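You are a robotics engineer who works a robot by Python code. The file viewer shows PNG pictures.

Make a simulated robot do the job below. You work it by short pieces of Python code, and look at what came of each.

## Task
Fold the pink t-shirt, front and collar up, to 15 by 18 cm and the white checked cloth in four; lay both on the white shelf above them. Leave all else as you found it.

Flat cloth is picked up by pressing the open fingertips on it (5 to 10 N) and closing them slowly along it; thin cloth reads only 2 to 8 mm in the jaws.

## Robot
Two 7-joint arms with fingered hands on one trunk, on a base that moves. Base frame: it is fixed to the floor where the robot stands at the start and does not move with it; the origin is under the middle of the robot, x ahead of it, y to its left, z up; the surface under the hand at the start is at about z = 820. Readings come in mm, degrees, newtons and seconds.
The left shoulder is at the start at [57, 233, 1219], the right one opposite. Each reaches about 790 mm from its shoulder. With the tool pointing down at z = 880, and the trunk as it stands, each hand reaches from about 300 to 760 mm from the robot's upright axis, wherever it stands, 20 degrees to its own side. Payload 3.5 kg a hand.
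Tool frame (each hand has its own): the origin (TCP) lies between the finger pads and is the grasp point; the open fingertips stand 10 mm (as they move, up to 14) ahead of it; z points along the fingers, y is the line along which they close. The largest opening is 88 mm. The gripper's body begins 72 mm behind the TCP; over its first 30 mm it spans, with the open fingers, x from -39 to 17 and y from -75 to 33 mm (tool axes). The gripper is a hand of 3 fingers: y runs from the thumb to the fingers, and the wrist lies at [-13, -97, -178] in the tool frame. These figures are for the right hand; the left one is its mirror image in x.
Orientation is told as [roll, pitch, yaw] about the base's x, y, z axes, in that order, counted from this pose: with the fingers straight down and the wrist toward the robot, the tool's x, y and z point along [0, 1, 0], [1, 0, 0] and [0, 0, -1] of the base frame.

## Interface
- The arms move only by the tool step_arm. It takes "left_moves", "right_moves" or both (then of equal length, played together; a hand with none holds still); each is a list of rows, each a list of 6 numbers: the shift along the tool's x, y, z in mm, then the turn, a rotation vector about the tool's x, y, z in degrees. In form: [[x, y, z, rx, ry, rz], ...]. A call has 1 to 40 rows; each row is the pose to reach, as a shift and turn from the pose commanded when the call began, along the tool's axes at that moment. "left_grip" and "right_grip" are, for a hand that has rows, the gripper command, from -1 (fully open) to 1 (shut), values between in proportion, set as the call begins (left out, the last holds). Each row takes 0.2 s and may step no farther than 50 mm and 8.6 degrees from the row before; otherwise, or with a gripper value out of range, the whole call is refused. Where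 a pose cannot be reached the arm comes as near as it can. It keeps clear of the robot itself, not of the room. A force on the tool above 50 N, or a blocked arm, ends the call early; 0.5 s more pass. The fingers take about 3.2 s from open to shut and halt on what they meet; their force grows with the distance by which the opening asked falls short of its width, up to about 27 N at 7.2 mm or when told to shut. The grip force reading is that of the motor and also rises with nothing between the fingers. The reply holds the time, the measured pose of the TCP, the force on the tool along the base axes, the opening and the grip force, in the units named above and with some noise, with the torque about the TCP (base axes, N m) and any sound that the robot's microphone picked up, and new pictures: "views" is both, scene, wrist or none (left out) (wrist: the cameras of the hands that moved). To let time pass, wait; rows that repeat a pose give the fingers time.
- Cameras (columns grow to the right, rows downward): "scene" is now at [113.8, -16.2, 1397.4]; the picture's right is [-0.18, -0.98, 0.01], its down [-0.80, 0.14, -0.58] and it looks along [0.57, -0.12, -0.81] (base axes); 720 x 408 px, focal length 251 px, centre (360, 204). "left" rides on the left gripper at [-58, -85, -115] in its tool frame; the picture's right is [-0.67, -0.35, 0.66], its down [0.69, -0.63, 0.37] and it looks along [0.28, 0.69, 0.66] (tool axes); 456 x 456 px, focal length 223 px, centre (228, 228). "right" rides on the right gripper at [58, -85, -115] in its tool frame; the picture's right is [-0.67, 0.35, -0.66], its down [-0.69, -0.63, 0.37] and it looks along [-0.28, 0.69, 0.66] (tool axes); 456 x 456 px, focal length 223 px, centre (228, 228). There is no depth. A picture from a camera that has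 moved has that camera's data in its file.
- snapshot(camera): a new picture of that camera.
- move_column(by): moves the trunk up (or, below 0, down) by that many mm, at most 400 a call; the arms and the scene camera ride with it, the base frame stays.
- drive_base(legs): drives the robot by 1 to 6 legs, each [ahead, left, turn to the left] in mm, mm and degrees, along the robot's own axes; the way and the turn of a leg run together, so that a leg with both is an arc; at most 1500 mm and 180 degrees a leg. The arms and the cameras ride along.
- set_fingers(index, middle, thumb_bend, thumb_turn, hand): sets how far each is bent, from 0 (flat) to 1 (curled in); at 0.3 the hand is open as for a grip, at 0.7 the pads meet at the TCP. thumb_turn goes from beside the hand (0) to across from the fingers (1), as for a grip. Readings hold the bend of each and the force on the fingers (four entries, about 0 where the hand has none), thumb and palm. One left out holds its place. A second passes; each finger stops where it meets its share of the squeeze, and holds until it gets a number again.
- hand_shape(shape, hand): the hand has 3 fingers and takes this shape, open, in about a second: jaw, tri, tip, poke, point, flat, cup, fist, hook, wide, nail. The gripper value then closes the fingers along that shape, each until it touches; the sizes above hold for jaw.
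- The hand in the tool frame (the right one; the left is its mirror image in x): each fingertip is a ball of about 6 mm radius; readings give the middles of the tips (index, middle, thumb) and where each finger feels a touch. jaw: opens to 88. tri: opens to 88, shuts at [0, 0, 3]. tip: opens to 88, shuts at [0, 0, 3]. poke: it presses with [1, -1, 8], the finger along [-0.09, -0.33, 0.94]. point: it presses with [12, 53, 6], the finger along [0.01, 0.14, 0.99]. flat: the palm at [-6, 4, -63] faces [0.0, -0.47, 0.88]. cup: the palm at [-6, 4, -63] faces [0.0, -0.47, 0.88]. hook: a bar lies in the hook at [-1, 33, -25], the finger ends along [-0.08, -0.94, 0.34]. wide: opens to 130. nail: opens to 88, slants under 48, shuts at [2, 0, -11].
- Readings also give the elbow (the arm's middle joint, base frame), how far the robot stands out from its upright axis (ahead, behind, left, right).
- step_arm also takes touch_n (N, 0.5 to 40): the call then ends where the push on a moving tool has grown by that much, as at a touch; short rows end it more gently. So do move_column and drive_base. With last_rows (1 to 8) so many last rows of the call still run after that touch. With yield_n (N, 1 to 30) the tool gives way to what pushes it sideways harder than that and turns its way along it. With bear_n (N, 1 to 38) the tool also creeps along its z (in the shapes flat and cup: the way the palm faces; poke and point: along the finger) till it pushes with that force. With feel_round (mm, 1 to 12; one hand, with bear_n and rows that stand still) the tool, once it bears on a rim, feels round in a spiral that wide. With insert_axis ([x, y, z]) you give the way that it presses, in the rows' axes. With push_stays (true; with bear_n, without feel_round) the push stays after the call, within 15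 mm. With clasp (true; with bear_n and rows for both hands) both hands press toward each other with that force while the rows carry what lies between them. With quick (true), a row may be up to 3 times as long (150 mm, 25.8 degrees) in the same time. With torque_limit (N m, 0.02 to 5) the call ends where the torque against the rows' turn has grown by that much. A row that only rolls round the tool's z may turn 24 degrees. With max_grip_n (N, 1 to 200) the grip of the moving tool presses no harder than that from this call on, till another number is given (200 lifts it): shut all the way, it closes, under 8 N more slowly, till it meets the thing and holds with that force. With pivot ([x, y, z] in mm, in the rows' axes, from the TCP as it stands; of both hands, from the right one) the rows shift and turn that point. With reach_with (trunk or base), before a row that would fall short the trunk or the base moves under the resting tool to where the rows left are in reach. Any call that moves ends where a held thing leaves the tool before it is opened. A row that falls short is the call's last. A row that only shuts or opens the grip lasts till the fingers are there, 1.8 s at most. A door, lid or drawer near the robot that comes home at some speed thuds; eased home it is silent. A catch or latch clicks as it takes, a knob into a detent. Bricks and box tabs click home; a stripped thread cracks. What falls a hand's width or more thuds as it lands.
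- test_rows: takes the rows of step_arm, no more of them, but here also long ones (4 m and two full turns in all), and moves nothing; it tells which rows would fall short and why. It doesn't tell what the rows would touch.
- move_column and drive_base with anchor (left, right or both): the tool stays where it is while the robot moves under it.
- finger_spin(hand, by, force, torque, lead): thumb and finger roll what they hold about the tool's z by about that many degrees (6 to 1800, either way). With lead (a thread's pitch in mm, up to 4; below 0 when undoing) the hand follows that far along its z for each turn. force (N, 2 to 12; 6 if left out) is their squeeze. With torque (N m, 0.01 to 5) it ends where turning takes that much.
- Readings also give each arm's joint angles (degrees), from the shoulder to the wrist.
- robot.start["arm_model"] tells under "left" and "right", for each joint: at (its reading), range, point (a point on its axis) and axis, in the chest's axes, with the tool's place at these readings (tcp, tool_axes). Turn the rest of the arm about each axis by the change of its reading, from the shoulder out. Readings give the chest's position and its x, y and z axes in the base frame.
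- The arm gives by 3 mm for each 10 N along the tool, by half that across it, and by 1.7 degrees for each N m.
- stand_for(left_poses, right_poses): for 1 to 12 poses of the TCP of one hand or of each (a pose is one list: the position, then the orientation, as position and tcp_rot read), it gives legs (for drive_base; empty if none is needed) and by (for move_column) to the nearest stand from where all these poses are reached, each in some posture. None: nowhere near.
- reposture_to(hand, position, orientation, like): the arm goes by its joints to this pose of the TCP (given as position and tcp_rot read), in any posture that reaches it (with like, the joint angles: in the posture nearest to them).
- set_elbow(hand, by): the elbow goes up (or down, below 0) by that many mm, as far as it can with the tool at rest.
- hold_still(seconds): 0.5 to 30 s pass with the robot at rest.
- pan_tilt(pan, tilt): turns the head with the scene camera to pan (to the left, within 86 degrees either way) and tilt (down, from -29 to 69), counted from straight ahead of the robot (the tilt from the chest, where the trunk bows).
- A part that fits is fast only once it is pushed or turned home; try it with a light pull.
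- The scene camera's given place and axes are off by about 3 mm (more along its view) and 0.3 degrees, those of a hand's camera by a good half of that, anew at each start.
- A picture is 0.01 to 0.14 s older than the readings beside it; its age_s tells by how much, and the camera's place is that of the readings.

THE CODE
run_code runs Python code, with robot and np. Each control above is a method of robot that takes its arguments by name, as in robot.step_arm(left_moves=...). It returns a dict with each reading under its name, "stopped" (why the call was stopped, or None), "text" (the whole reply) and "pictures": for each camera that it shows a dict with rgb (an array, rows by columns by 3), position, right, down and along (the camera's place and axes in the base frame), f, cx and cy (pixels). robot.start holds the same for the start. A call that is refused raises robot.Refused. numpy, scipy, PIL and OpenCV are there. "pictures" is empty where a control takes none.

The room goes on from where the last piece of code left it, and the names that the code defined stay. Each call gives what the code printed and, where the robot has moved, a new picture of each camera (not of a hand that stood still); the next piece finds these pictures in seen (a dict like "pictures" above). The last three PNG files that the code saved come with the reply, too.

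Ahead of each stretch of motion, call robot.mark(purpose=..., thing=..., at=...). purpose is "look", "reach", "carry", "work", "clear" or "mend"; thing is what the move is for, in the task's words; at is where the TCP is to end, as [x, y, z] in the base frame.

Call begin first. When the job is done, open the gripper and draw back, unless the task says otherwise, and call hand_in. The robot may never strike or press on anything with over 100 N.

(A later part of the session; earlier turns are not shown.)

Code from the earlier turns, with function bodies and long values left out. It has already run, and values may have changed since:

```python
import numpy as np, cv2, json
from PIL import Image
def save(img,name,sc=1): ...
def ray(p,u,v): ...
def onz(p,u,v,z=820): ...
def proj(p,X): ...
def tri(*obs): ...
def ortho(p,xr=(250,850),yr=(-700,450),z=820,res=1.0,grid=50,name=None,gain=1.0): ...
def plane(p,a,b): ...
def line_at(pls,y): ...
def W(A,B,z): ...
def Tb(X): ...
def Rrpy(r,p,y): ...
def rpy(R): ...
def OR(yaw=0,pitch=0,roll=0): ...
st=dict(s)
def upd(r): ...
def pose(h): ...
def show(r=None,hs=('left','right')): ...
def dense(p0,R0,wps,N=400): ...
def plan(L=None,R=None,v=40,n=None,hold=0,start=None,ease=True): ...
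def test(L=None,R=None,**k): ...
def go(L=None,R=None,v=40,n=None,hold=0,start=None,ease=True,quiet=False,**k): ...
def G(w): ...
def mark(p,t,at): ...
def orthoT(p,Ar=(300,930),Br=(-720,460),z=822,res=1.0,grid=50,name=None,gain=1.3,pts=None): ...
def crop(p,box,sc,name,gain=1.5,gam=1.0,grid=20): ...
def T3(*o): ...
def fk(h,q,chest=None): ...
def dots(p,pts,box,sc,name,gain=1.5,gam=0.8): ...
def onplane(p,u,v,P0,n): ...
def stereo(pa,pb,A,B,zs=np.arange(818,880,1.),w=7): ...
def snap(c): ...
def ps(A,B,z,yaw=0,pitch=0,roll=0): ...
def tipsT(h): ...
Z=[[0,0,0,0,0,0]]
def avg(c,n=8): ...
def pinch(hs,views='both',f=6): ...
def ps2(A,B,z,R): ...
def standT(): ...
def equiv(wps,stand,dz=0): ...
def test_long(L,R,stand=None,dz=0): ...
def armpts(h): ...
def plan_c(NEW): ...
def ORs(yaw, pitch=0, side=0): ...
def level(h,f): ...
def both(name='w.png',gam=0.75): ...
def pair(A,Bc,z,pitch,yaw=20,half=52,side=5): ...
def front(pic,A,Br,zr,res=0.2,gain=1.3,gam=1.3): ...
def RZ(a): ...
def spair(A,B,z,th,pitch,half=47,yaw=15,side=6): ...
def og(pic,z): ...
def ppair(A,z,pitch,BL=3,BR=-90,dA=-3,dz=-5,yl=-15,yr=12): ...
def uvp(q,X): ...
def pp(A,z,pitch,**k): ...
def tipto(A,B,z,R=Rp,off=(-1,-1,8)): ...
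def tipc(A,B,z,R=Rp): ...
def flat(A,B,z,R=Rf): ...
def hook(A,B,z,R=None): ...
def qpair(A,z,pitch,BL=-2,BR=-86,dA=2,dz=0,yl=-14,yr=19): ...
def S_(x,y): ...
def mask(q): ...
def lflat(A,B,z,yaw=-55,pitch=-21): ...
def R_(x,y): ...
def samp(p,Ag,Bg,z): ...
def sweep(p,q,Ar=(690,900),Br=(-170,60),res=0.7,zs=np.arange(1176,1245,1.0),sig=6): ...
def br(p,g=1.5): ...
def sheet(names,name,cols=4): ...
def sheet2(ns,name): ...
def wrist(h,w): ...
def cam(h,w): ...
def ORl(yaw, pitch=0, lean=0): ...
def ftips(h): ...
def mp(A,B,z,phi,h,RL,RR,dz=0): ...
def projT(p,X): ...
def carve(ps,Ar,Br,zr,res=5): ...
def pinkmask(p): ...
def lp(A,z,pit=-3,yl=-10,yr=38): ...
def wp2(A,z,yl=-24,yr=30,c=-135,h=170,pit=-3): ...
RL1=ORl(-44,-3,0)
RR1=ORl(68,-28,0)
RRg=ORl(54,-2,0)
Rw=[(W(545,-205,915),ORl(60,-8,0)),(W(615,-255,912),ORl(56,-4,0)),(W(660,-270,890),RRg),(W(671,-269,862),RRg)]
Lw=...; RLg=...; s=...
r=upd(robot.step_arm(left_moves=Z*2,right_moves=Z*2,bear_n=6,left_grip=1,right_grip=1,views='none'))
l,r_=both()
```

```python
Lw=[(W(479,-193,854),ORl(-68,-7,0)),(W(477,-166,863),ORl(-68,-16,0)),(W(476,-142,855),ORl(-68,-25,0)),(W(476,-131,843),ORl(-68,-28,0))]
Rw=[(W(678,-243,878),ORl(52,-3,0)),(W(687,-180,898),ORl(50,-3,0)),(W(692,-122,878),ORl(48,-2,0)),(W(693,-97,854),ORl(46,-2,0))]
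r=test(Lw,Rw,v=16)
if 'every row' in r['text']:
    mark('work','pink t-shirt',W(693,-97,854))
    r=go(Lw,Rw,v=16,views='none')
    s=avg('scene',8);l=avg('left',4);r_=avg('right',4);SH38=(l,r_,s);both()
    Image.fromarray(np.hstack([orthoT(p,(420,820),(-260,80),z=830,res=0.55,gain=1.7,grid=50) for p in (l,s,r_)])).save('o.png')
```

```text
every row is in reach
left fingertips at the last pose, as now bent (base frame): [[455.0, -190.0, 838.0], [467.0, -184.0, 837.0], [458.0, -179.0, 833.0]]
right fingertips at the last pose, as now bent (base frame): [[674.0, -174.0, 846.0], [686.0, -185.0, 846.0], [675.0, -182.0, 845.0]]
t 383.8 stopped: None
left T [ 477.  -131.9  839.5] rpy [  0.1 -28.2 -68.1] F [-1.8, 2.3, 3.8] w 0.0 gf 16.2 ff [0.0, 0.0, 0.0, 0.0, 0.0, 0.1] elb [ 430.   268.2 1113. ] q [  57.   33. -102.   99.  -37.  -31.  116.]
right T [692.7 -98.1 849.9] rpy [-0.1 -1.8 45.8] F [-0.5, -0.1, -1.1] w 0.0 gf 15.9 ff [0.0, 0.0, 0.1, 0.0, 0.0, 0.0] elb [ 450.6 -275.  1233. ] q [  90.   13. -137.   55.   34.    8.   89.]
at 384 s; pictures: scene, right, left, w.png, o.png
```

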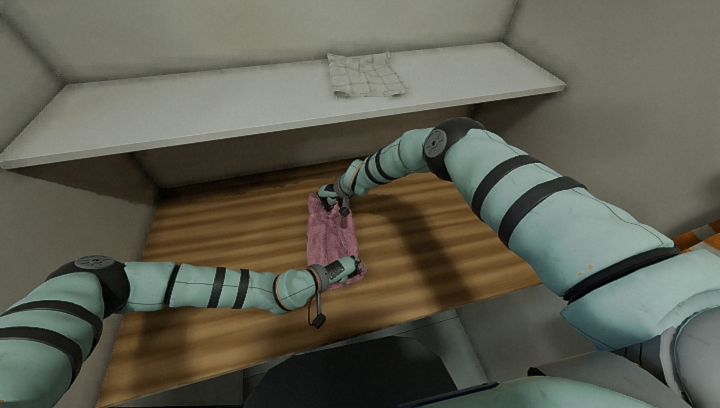

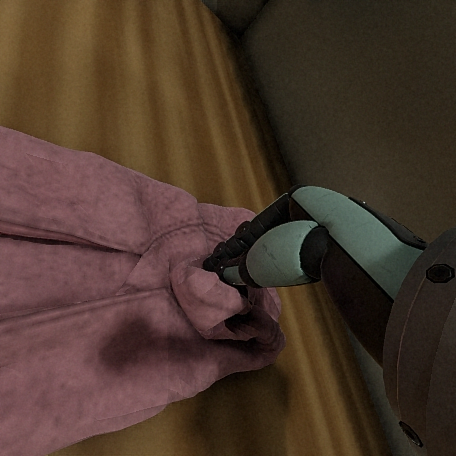

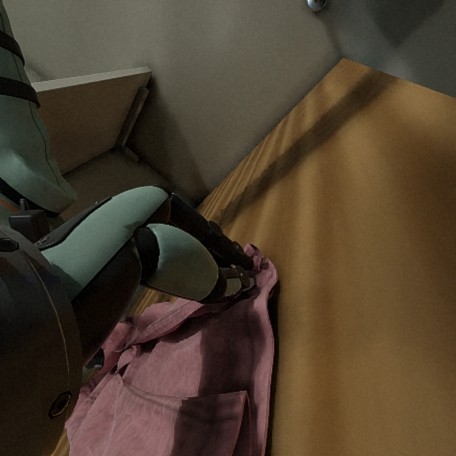

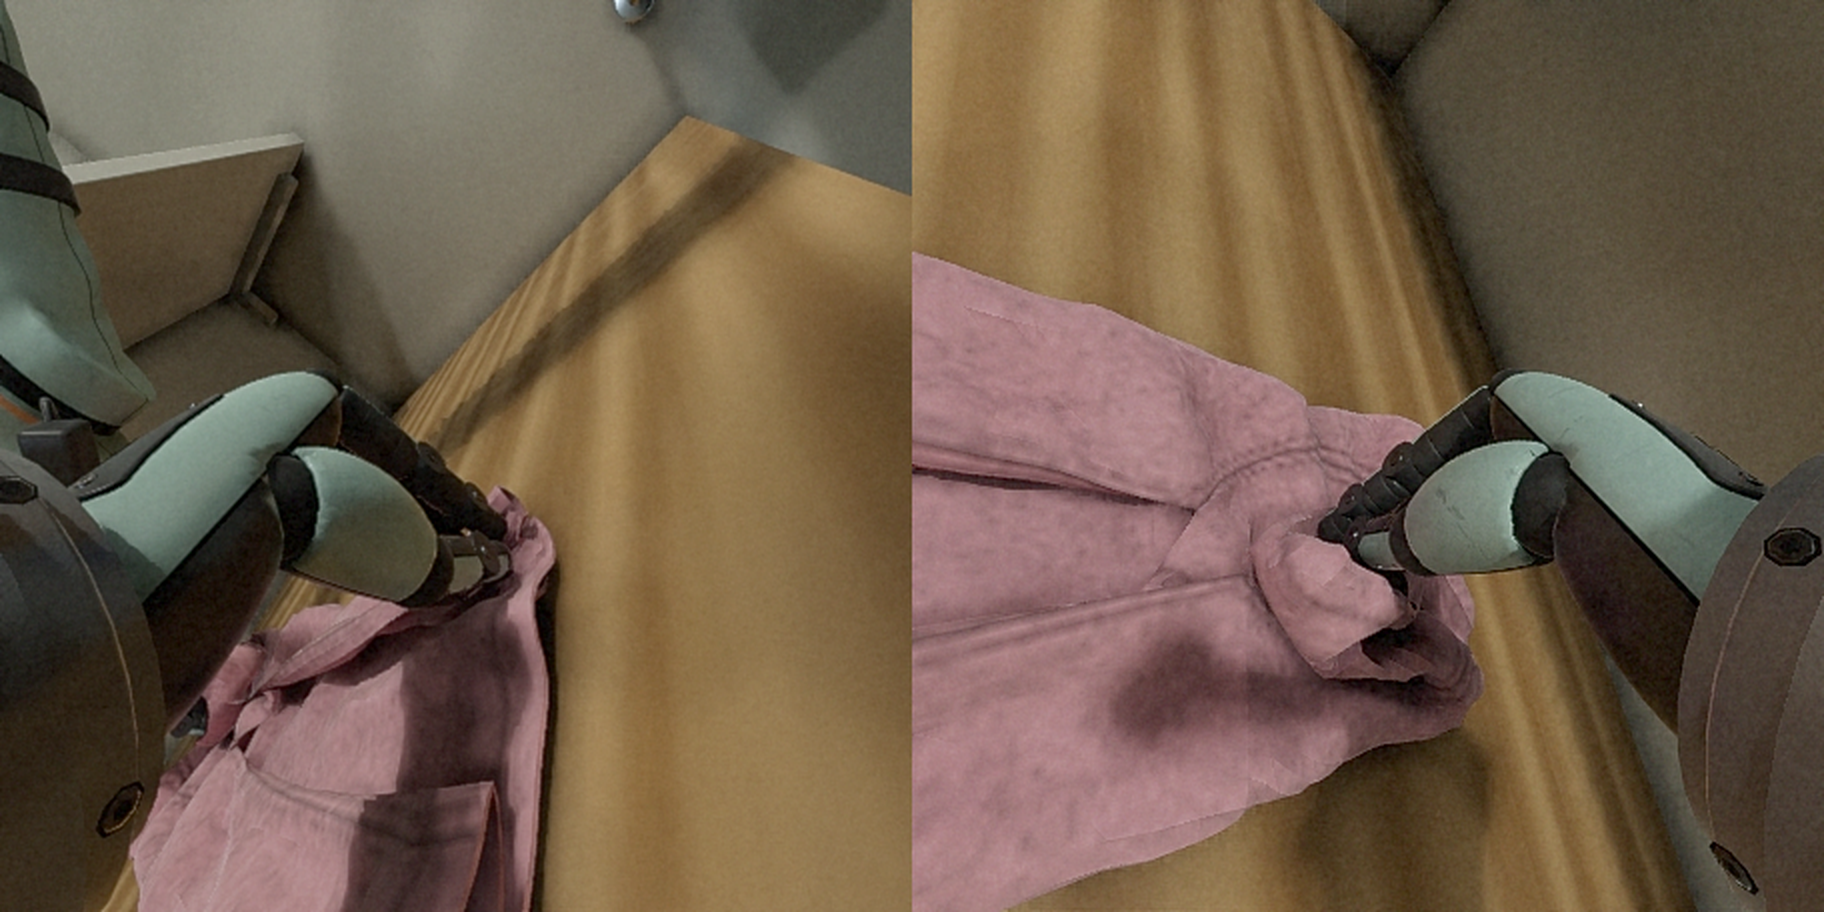

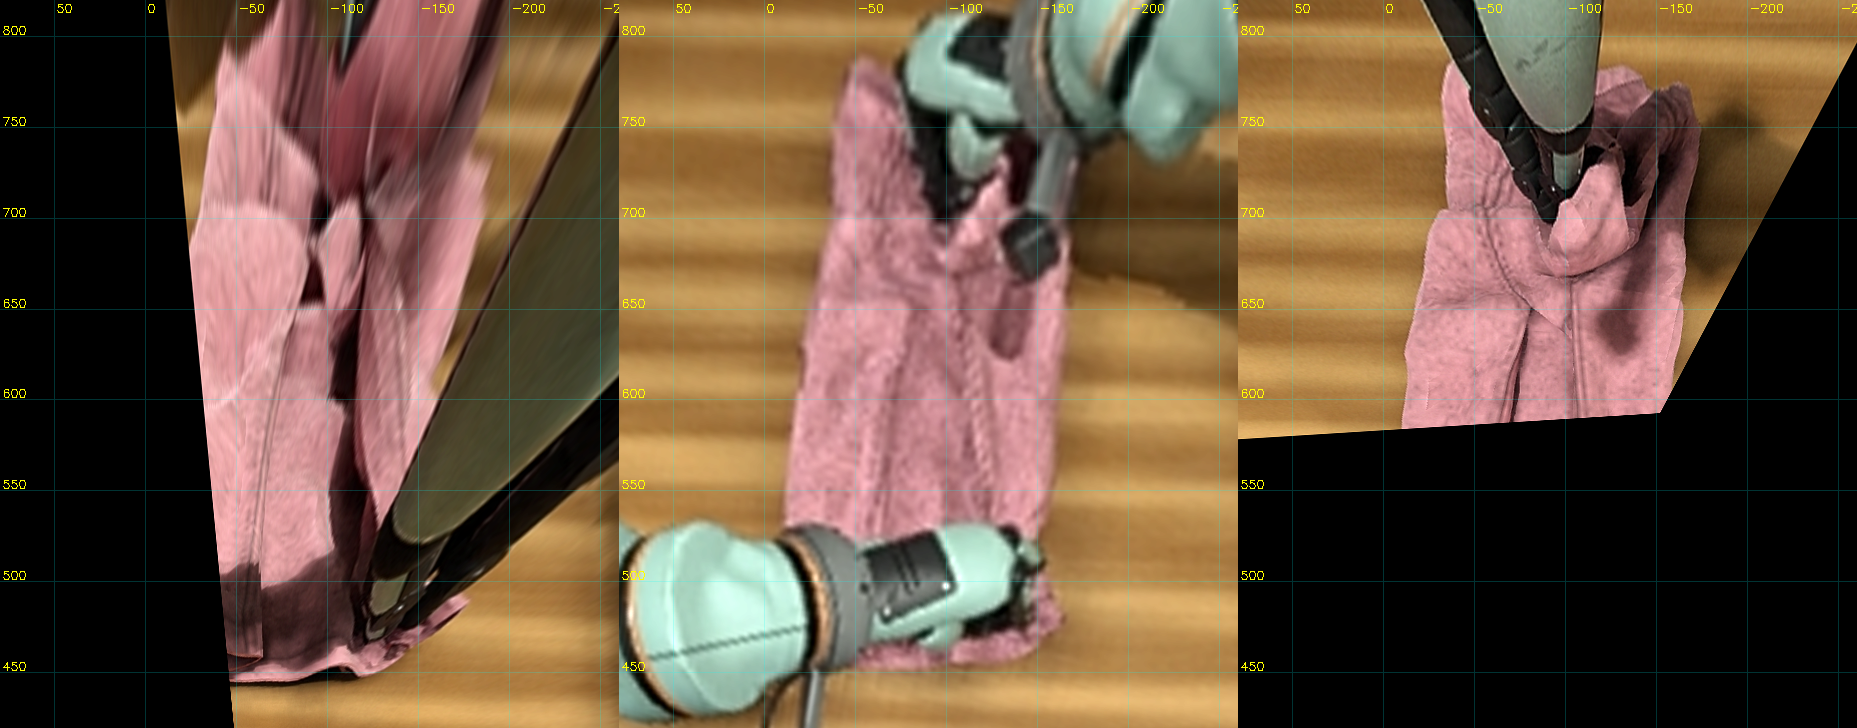

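```python
l=avg('left',10);s=avg('scene',10)
a=crop(l,(170,210,310,350),6,None,gain=2.0,gam=0.85)
b=crop(s,(320,240,390,310),12,None,gain=1.6)
Image.fromarray(np.hstack([a,b])).save('c.png')
print(st['left_fingertips'],ftips('left'))
```

```text
[[-5.3, 2.5, 2.8], [8.7, -1.1, 3.5], [0.1, -8.1, 3.1]] [[473.4, -137.2, 838.2], [485.4, -129.3, 835.9], [475.0, -126.6, 832.9]]
at 384 s; pictures: c.png
```

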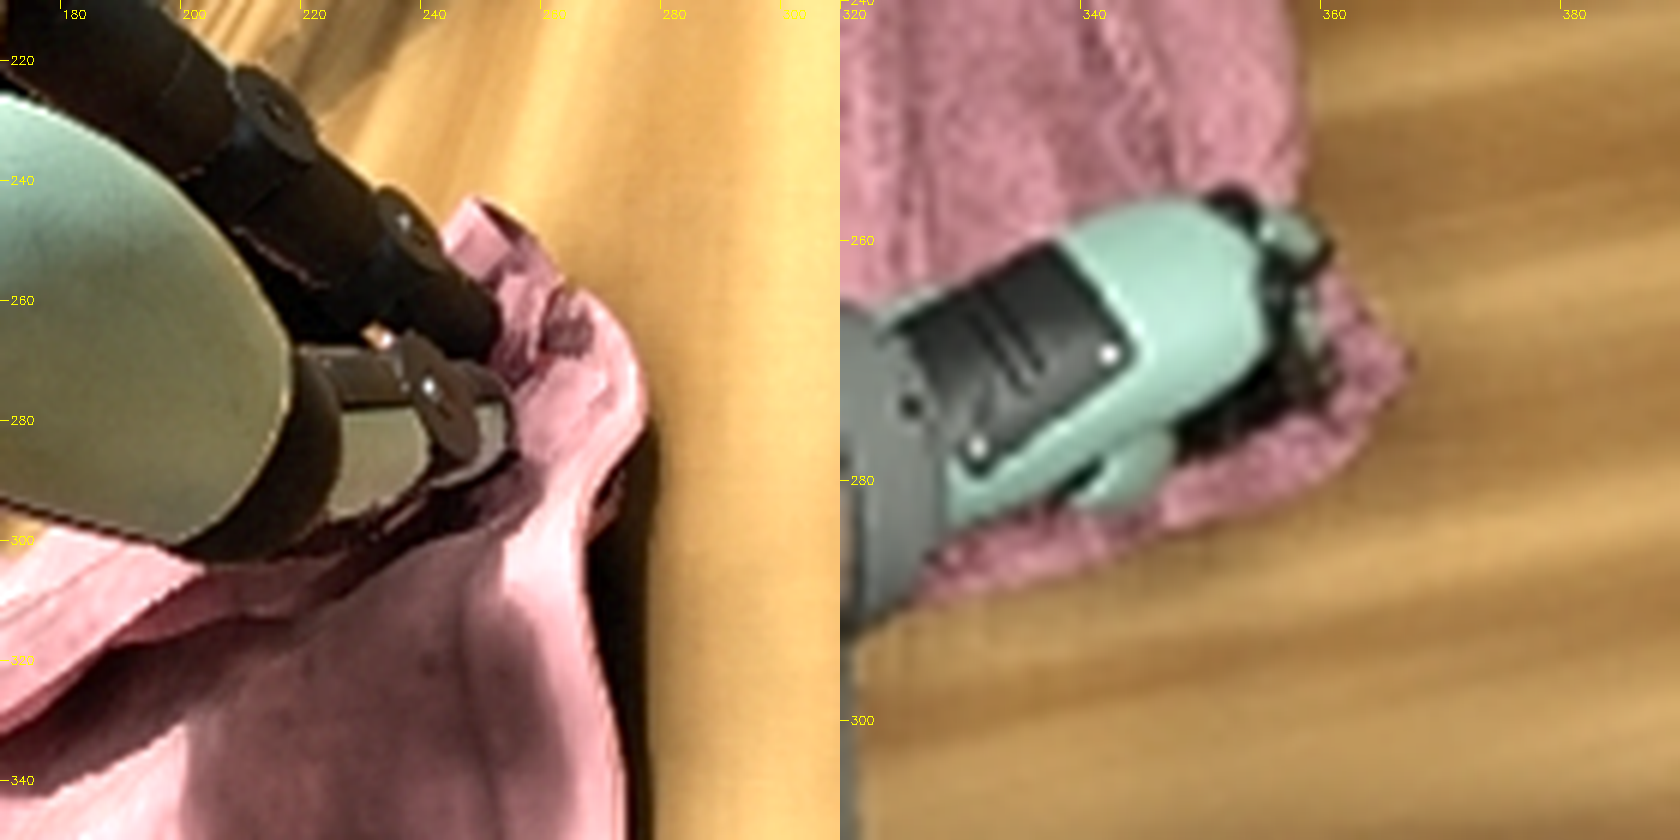

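```python
RL1=ORl(-68,-28,0);RR1=ORl(46,-2,0)
mark('clear','pink t-shirt',W(600,-150,930))
r=go([(W(475,-127,843),RL1),(W(474,-121,845),RL1)],[(W(695,-95,850),RR1),(W(696,-91,850),RR1)],n=4,hold=1,left_grip=G(20),right_grip=G(18),views='none')
Lw=[(W(472,-112,862),ORl(-68,-25,0)),(W(470,-85,888),ORl(-62,-18,0)),(W(468,-40,905),ORl(-52,-10,0)),(W(466,20,915),ORl(-40,-4,0))]
Rw=[(W(692,-72,850),RR1),(W(688,-52,853),RR1),(W(680,-50,885),RR1),(W(640,-110,925),ORl(44,-2,0))]
r=go(Lw,Rw,v=18,views='none')
s=avg('scene',8);l=avg('left',4);r_=avg('right',4);SH39=(l,r_,s);both()
Image.fromarray(np.hstack([orthoT(p,(420,820),(-260,80),z=828,res=0.55,gain=1.7,grid=50) for p in (l,s,r_)])).save('o.png')
```

```text
t 385.0 stopped: None
left T [ 474.  -121.5  845.4] rpy [  0.  -28.2 -68. ] F [-0.6, -0.3, 1.0] w 19.1 gf 0.0 ff [0.0, 0.1, 0.1, 0.1, 0.1, 0.0] elb [ 431.   277.4 1120. ] q [  57.   35. -103.  102.  -37.  -32.  118.]
right T [696.7 -91.5 849.3] rpy [-0.1 -1.8 45.8] F [-0.9, 0.1, -1.1] w 19.1 gf 0.0 ff [0.0, 0.1, 0.0, 0.0, 0.1, 0.0] elb [ 449.4 -265.1 1230. ] q [  90.   11. -139.   52.   34.   10.   91.]
t 388.0 stopped: None
left T [465.7  20.2 915.6] rpy [ -0.3  -4.  -39.8] F [-0.4, 0.9, 1.6] w 19.1 gf 0.0 ff [0.0, 0.0, 0.0, 0.0, 0.0, 0.0] elb [ 450.2  328.9 1250. ] q [  78.   53. -114.  133.   22.  -64.  117.]
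right T [ 638.7 -110.4  925.8] rpy [ 0.  -2.1 44.1] F [-0.1, 0.7, -1.1] w 18.4 gf 0.1 ff [0.1, 0.1, 0.0, 0.1, 0.0, 0.0] elb [ 447.1 -340.9 1314. ] q [ 100.   30. -127.   87.   34.  -11.   93.]
at 388 s; pictures: scene, right, left, w.png, o.png
```

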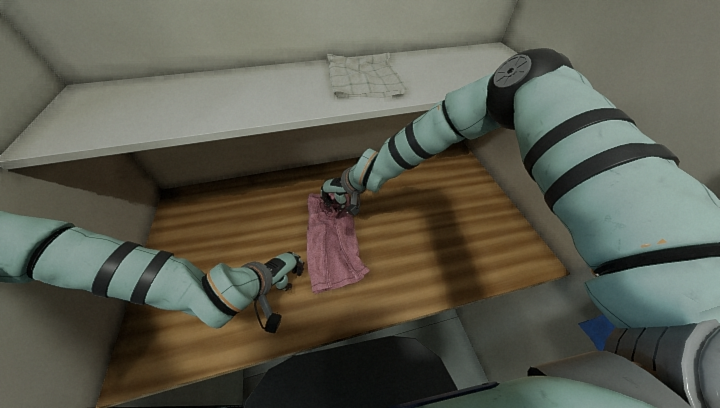

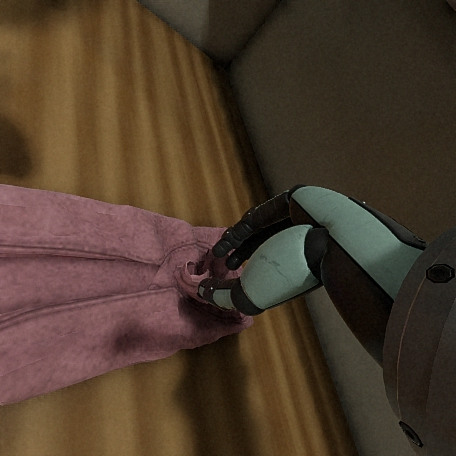

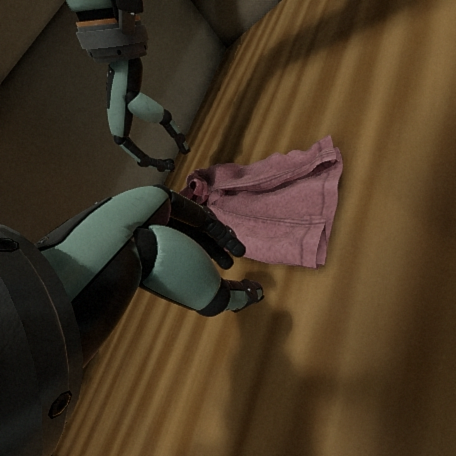

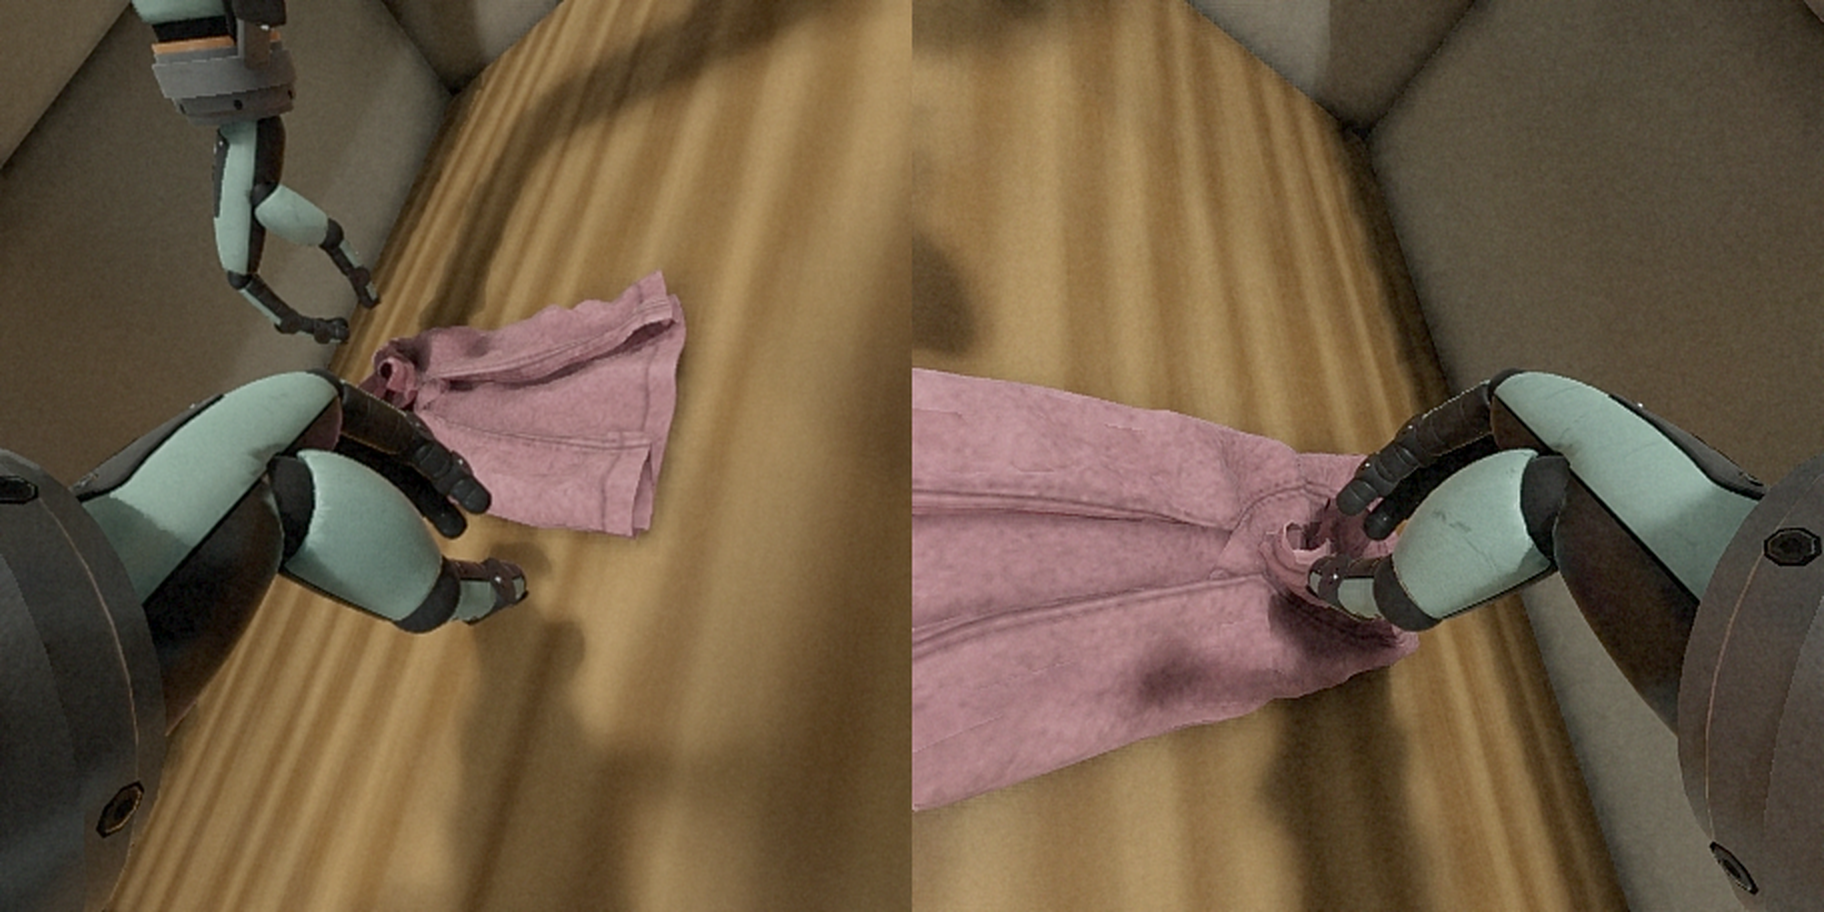

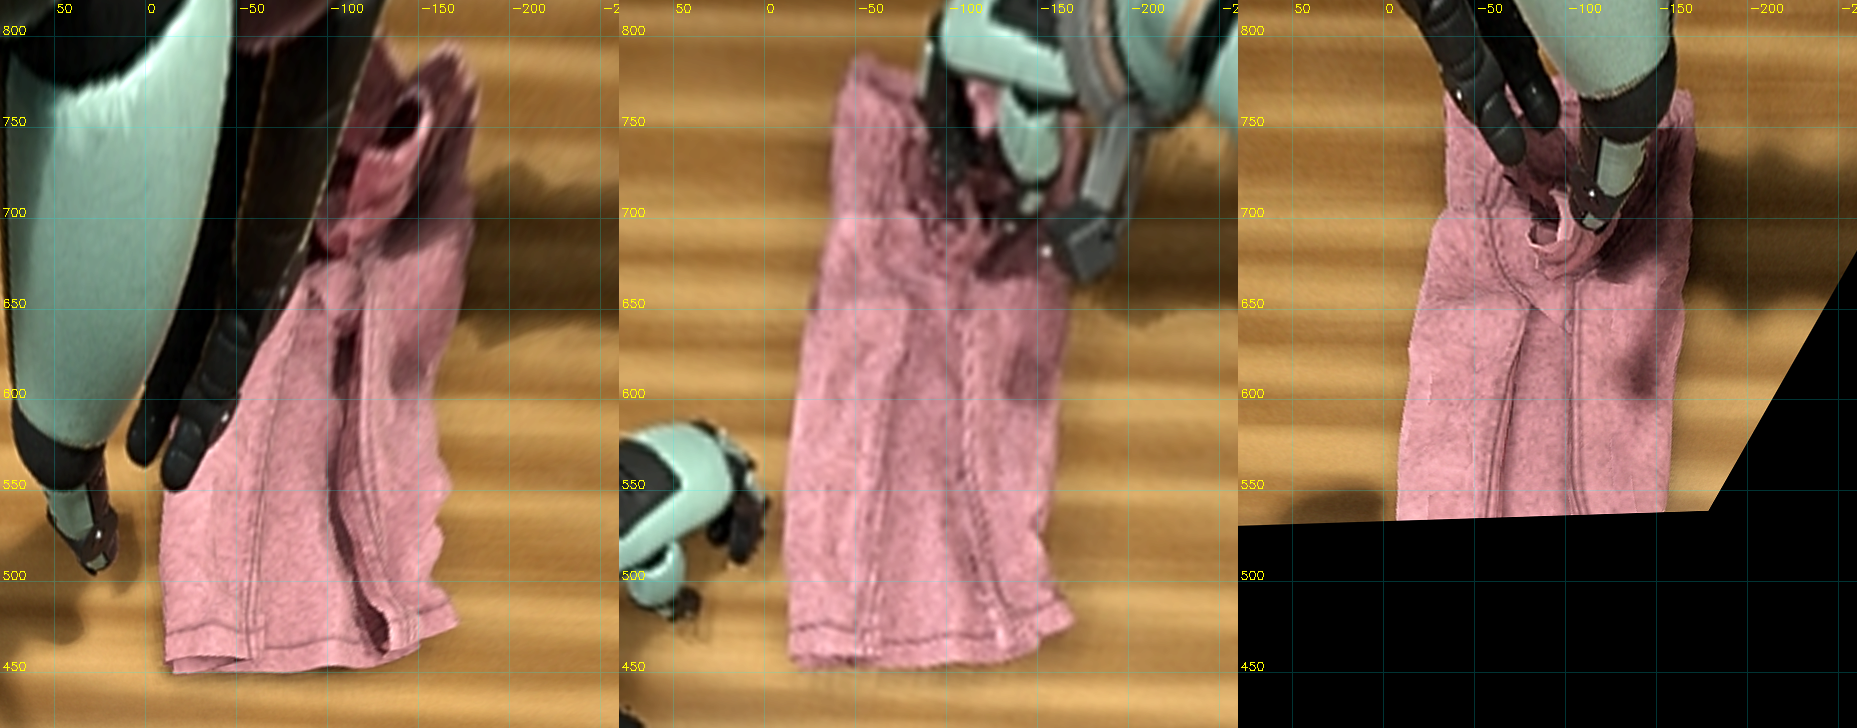

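```python
show()
s=avg('scene',8);l=avg('left',6);r_=avg('right',6)
a=crop(l,(160,140,260,240),7,None,gain=2.2,gam=0.85)
b=crop(r_,(150,210,270,330),700/120,None,gain=2.0,gam=0.85)
Image.fromarray(np.hstack([a,b[:700]])).save('c.png')
```

```text
left T [465.7  20.2 915.6] rpy [ -0.3  -4.  -39.8] F [-0.4, 0.9, 1.6] w 19.1 gf 0.0 ff [0.0, 0.0, 0.0, 0.0, 0.0, 0.0] elb [ 450.2  328.9 1250. ] q [  78.   53. -114.  133.   22.  -64.  117.]
right T [ 638.7 -110.4  925.8] rpy [ 0.  -2.1 44.1] F [-0.1, 0.7, -1.1] w 18.4 gf 0.1 ff [0.1, 0.1, 0.0, 0.1, 0.0, 0.0] elb [ 447.1 -340.9 1314. ] q [ 100.   30. -127.   87.   34.  -11.   93.]
at 388 s; pictures: c.png
```

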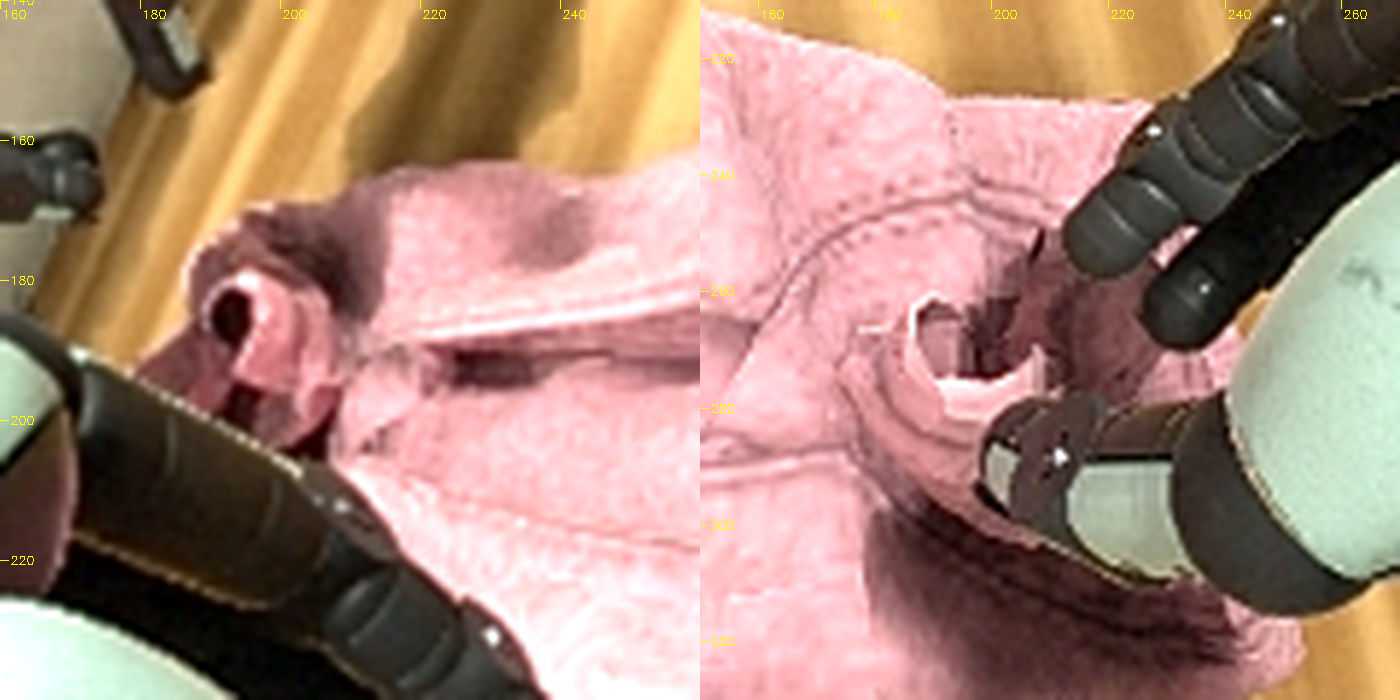

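```python
RR1=ORl(46,-2,0)
Rw=[(W(688,-150,900),RR1),(W(700,-150,860),RR1),(W(699,-128,850),RR1),(W(696,-95,849),RR1),(W(692,-62,850),RR1),(W(680,-58,880),RR1),(W(625,-110,915),ORl(38,-2,0))]
r=test(None,Rw,v=20)
if 'every row' in r['text']:
    mark('work','pink t-shirt',W(692,-62,850))
    r=go(None,Rw,v=20,right_grip=G(8),views='none')
    l=avg('left',4);r_=avg('right',4)
    a=crop(l,(160,140,260,240),7,None,gain=2.2,gam=0.85)
    b=crop(r_,(130,190,290,350),700/160,None,gain=2.0,gam=0.85)
    Image.fromarray(np.hstack([a,b[:700]])).save('c.png')
```

```text
every row is in reach
right fingertips at the last pose, as now bent (base frame): [[620.0, -169.0, 912.0], [627.0, -182.0, 912.0], [596.0, -189.0, 911.0]]
t 391.8 stopped: None
right T [ 625.6 -109.3  914.6] rpy [ 0.4 -2.  38. ] F [-0.8, -0.2, -1.7] w 8.1 gf 0.0 ff [0.1, 0.0, 0.0, 0.1, 0.0, 0.0] elb [ 446.2 -350.  1302. ] q [  97.   31. -123.   91.   34.  -21.  100.]
at 392 s; pictures: scene, right, c.png
```

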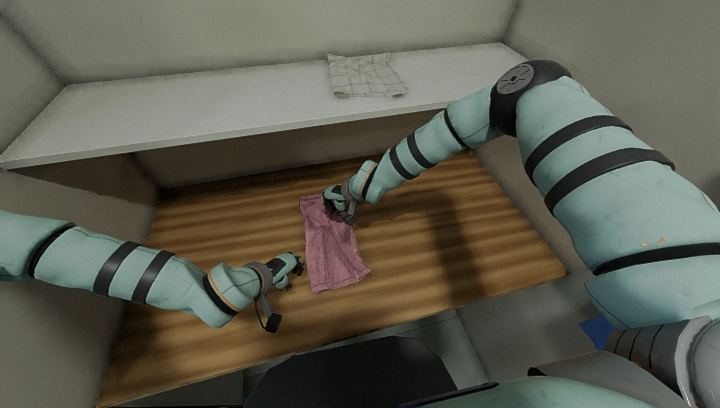

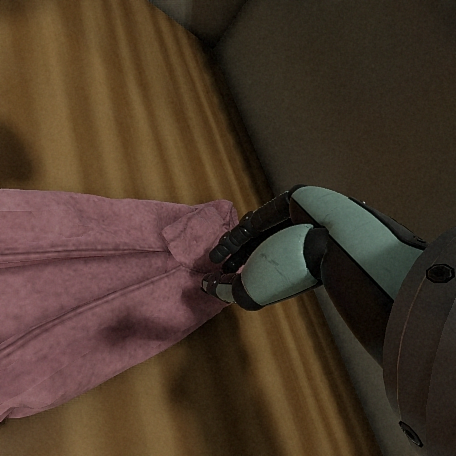

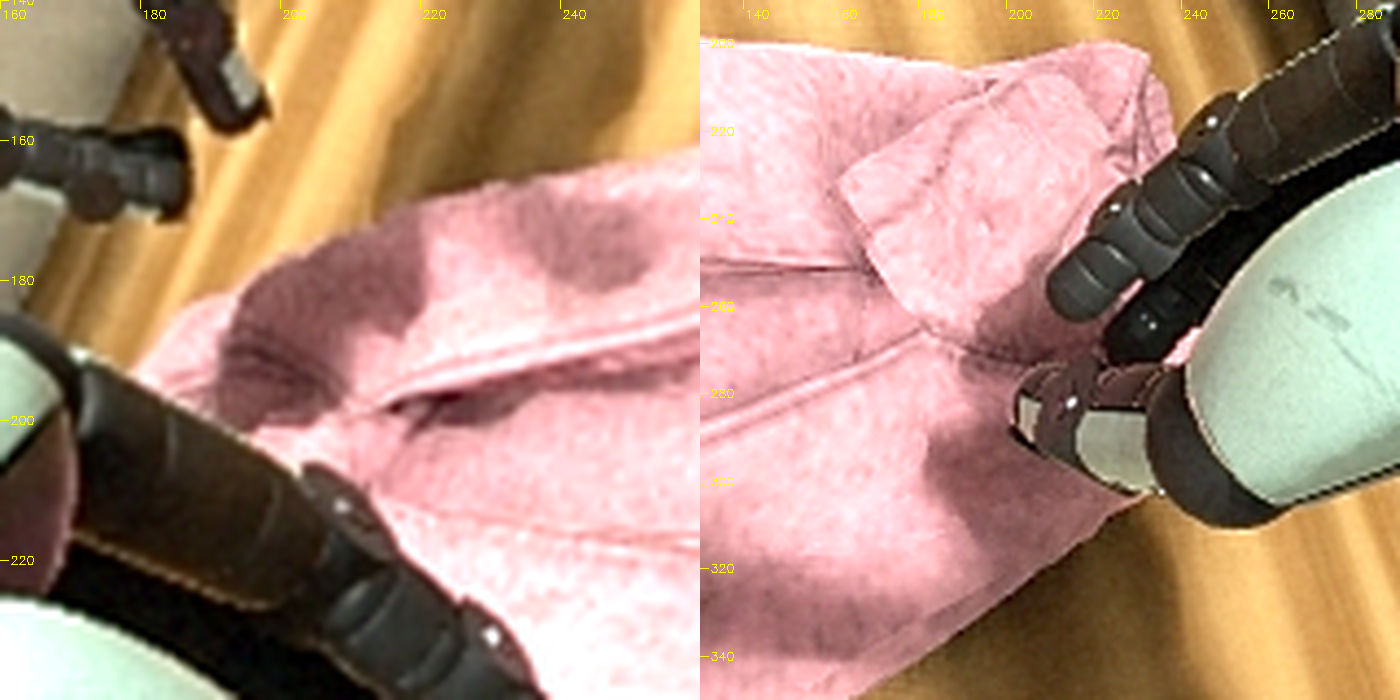

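```python
mark('reach','pink t-shirt',W(468,-150,860))
r=go(None,[(W(545,-175,920),ORl(30,-2,0)),(W(468,-205,910),ORl(24,-2,0))],v=30,right_grip=G(24),views='none')
s=avg('scene',10);l=avg('left',5);r_=avg('right',5);SH40=(l,r_,s)
Image.fromarray(np.hstack([orthoT(p,(430,820),(-210,40),z=829,res=0.42,gain=1.7,grid=25) for p in (l,s,r_)])).save('o.png')
both();
```

```text
t 394.0 stopped: None
right T [ 468.5 -206.2  910.1] rpy [-0.2 -2.1 24.3] F [-0.4, -1.2, -0.9] w 23.5 gf 0.0 ff [0.1, 0.0, 0.0, 0.0, 0.0, 0.1] elb [ 384.7 -480.  1269.9] q [  82.   56. -119.  131.   23.  -62.  122.]
at 394 s; pictures: scene, right, o.png, w.png
```

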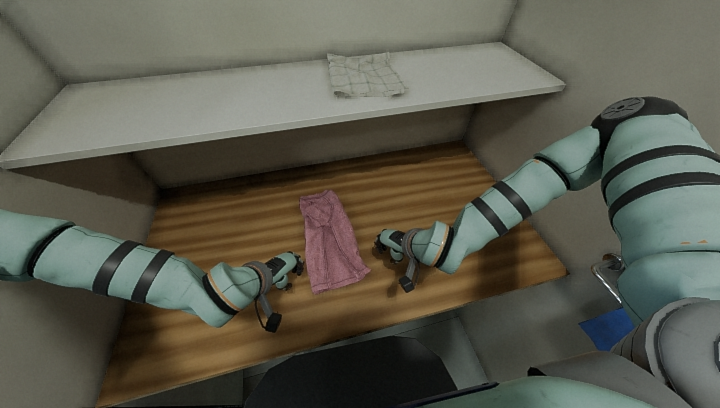

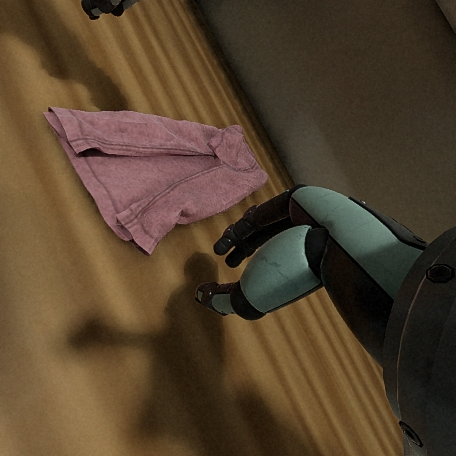

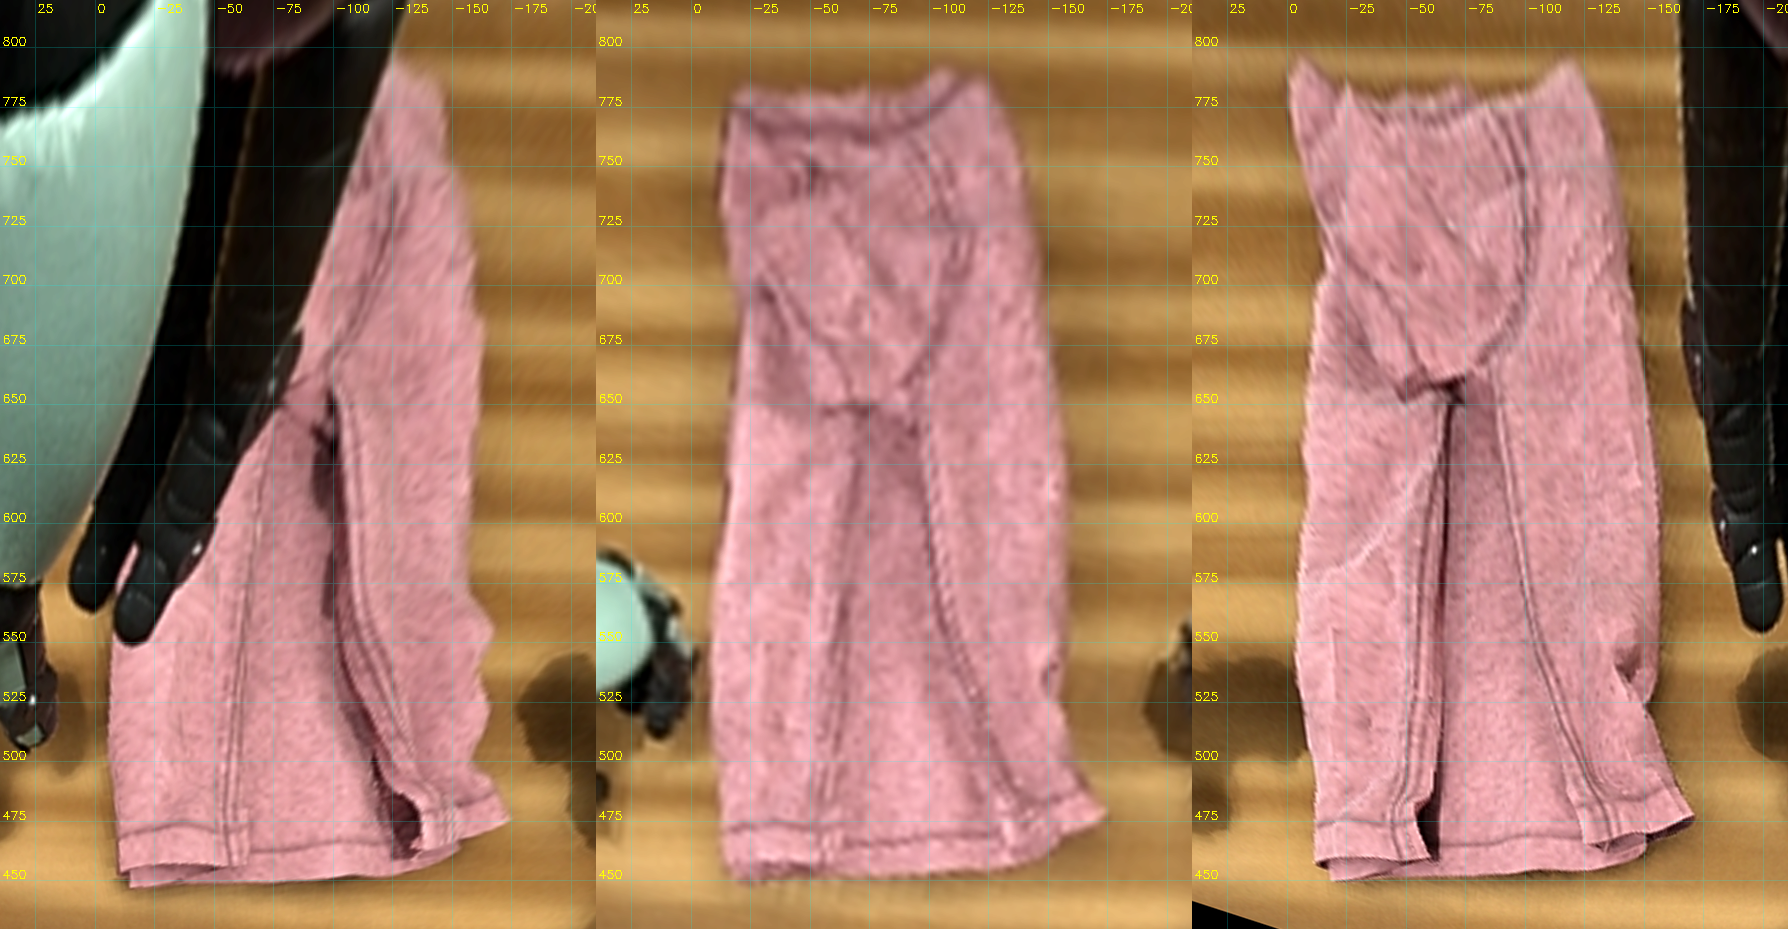

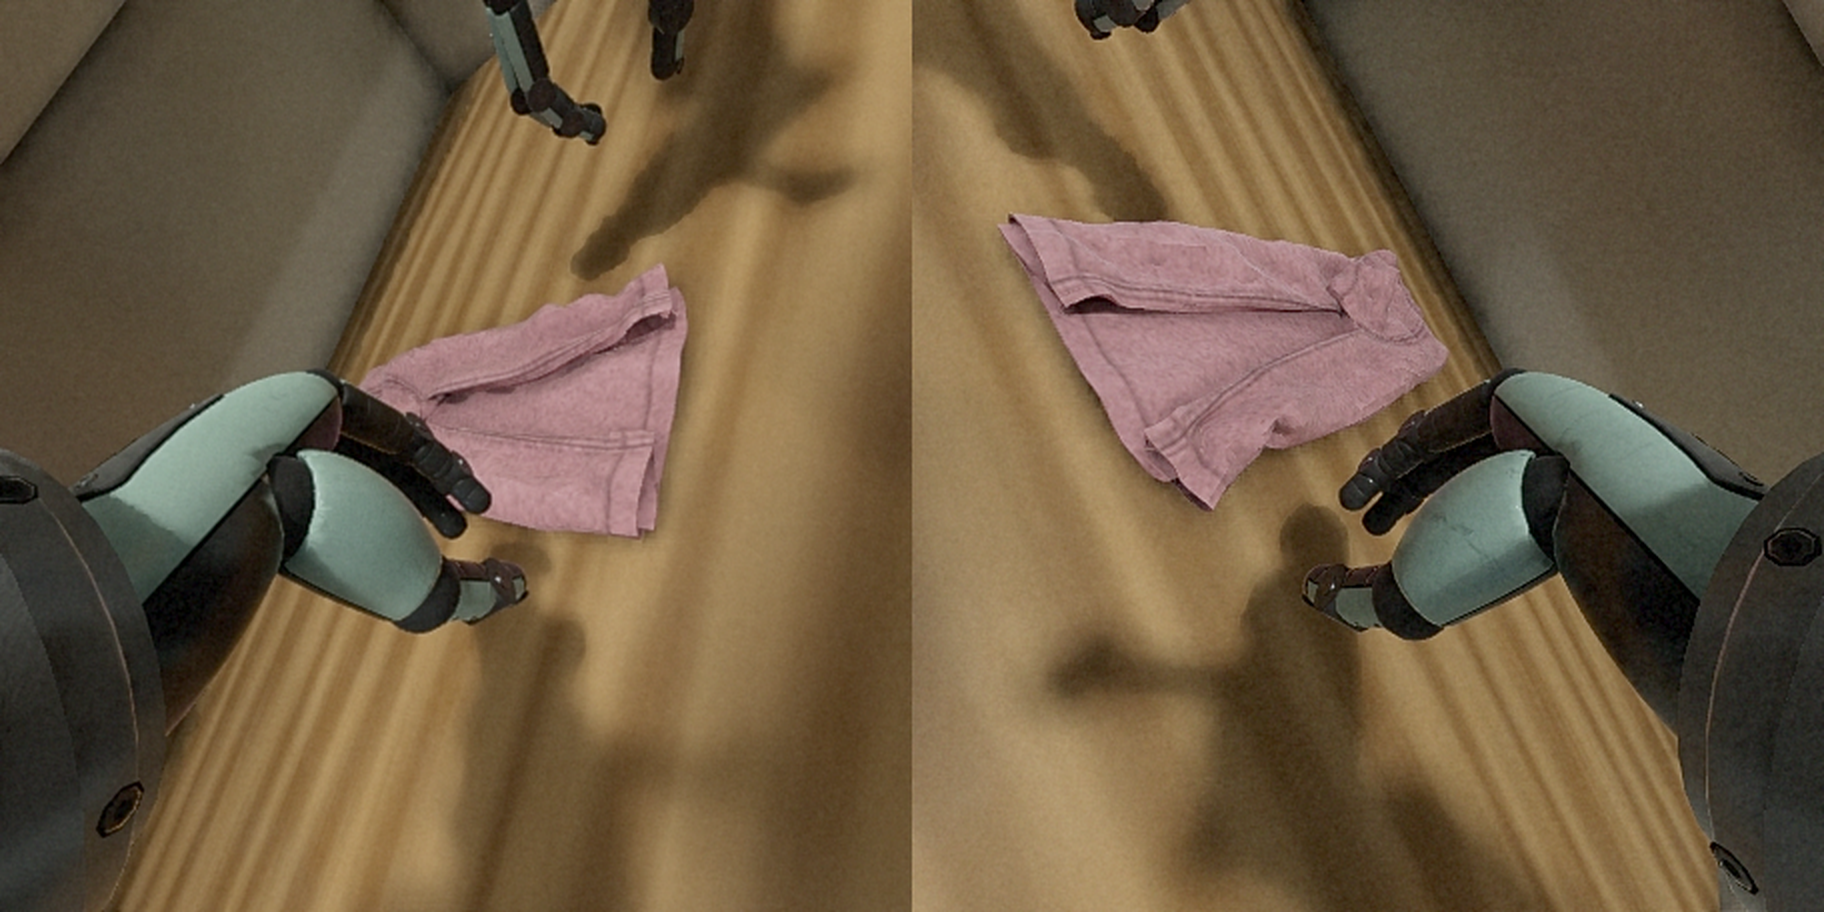

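```python
RLw=ORl(0,-1,16);RRw=ORl(10,-1,-13)
Lw=[(W(560,0,918),ORl(-22,-3,8)),(W(665,-30,905),ORl(-5,-1,14)),(W(700,-37,872),RLw)]
Rw=[(W(560,-172,918),ORl(18,-2,-6)),(W(665,-135,905),ORl(12,-1,-12)),(W(700,-124,872),RRw)]
r=test(Lw+[(W(700,-37,834),RLw)],Rw+[(W(700,-124,834),RRw)],v=28)
if 'every row' in r['text']:
    mark('reach','pink t-shirt',W(700,-37,834))
    r=go(Lw,Rw,v=28,left_grip=G(80),right_grip=G(80),views='none')
    print(ftips('left'),ftips('right'))
    l=avg('left',4);r_=avg('right',4);both()
    P=np.vstack([tipsT('left'),tipsT('right')])
    Image.fromarray(np.hstack([orthoT(p,(610,810),(-180,20),z=832,res=0.3,gain=1.9,grid=25,pts=P) for p in (l,SH40[2],r_)])).save('o.png')
```

```text
every row is in reach
left fingertips at the last pose, as now bent (base frame): [[706.0, -124.0, 833.0], [708.0, -111.0, 829.0], [674.0, -116.0, 831.0]]
right fingertips at the last pose, as now bent (base frame): [[699.0, -198.0, 832.0], [700.0, -211.0, 828.0], [662.0, -205.0, 831.0]]
t 396.5 stopped: None
left T [700.1 -36.5 871.5] rpy [-16.   -0.9  -0.1] F [-2.8, 0.5, 0.4] w 78.7 gf 0.1 ff [0.1, 0.1, 0.0, 0.0, 0.0, 0.0] elb [ 479.2  225.6 1209. ] q [  78.   31. -104.   76.   45.  -42.  123.]
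right T [ 700.9 -124.6  871.9] rpy [13.1 -0.8  9.9] F [-0.6, -0.5, -1.1] w 80.7 gf 0.0 ff [0.1, 0.0, 0.0, 0.0, 0.1, 0.0] elb [ 448.7 -328.6 1241. ] q [  87.   24. -122.   67.   50.  -17.  106.]
[[745.4, -42.5, 870.7], [744.8, -29.2, 865.7], [653.7, -37.4, 868.9]] [[744.7, -110.7, 870.2], [748.0, -124.3, 868.0], [654.9, -131.9, 869.3]]
at 396 s; pictures: scene, right, left, w.png
```

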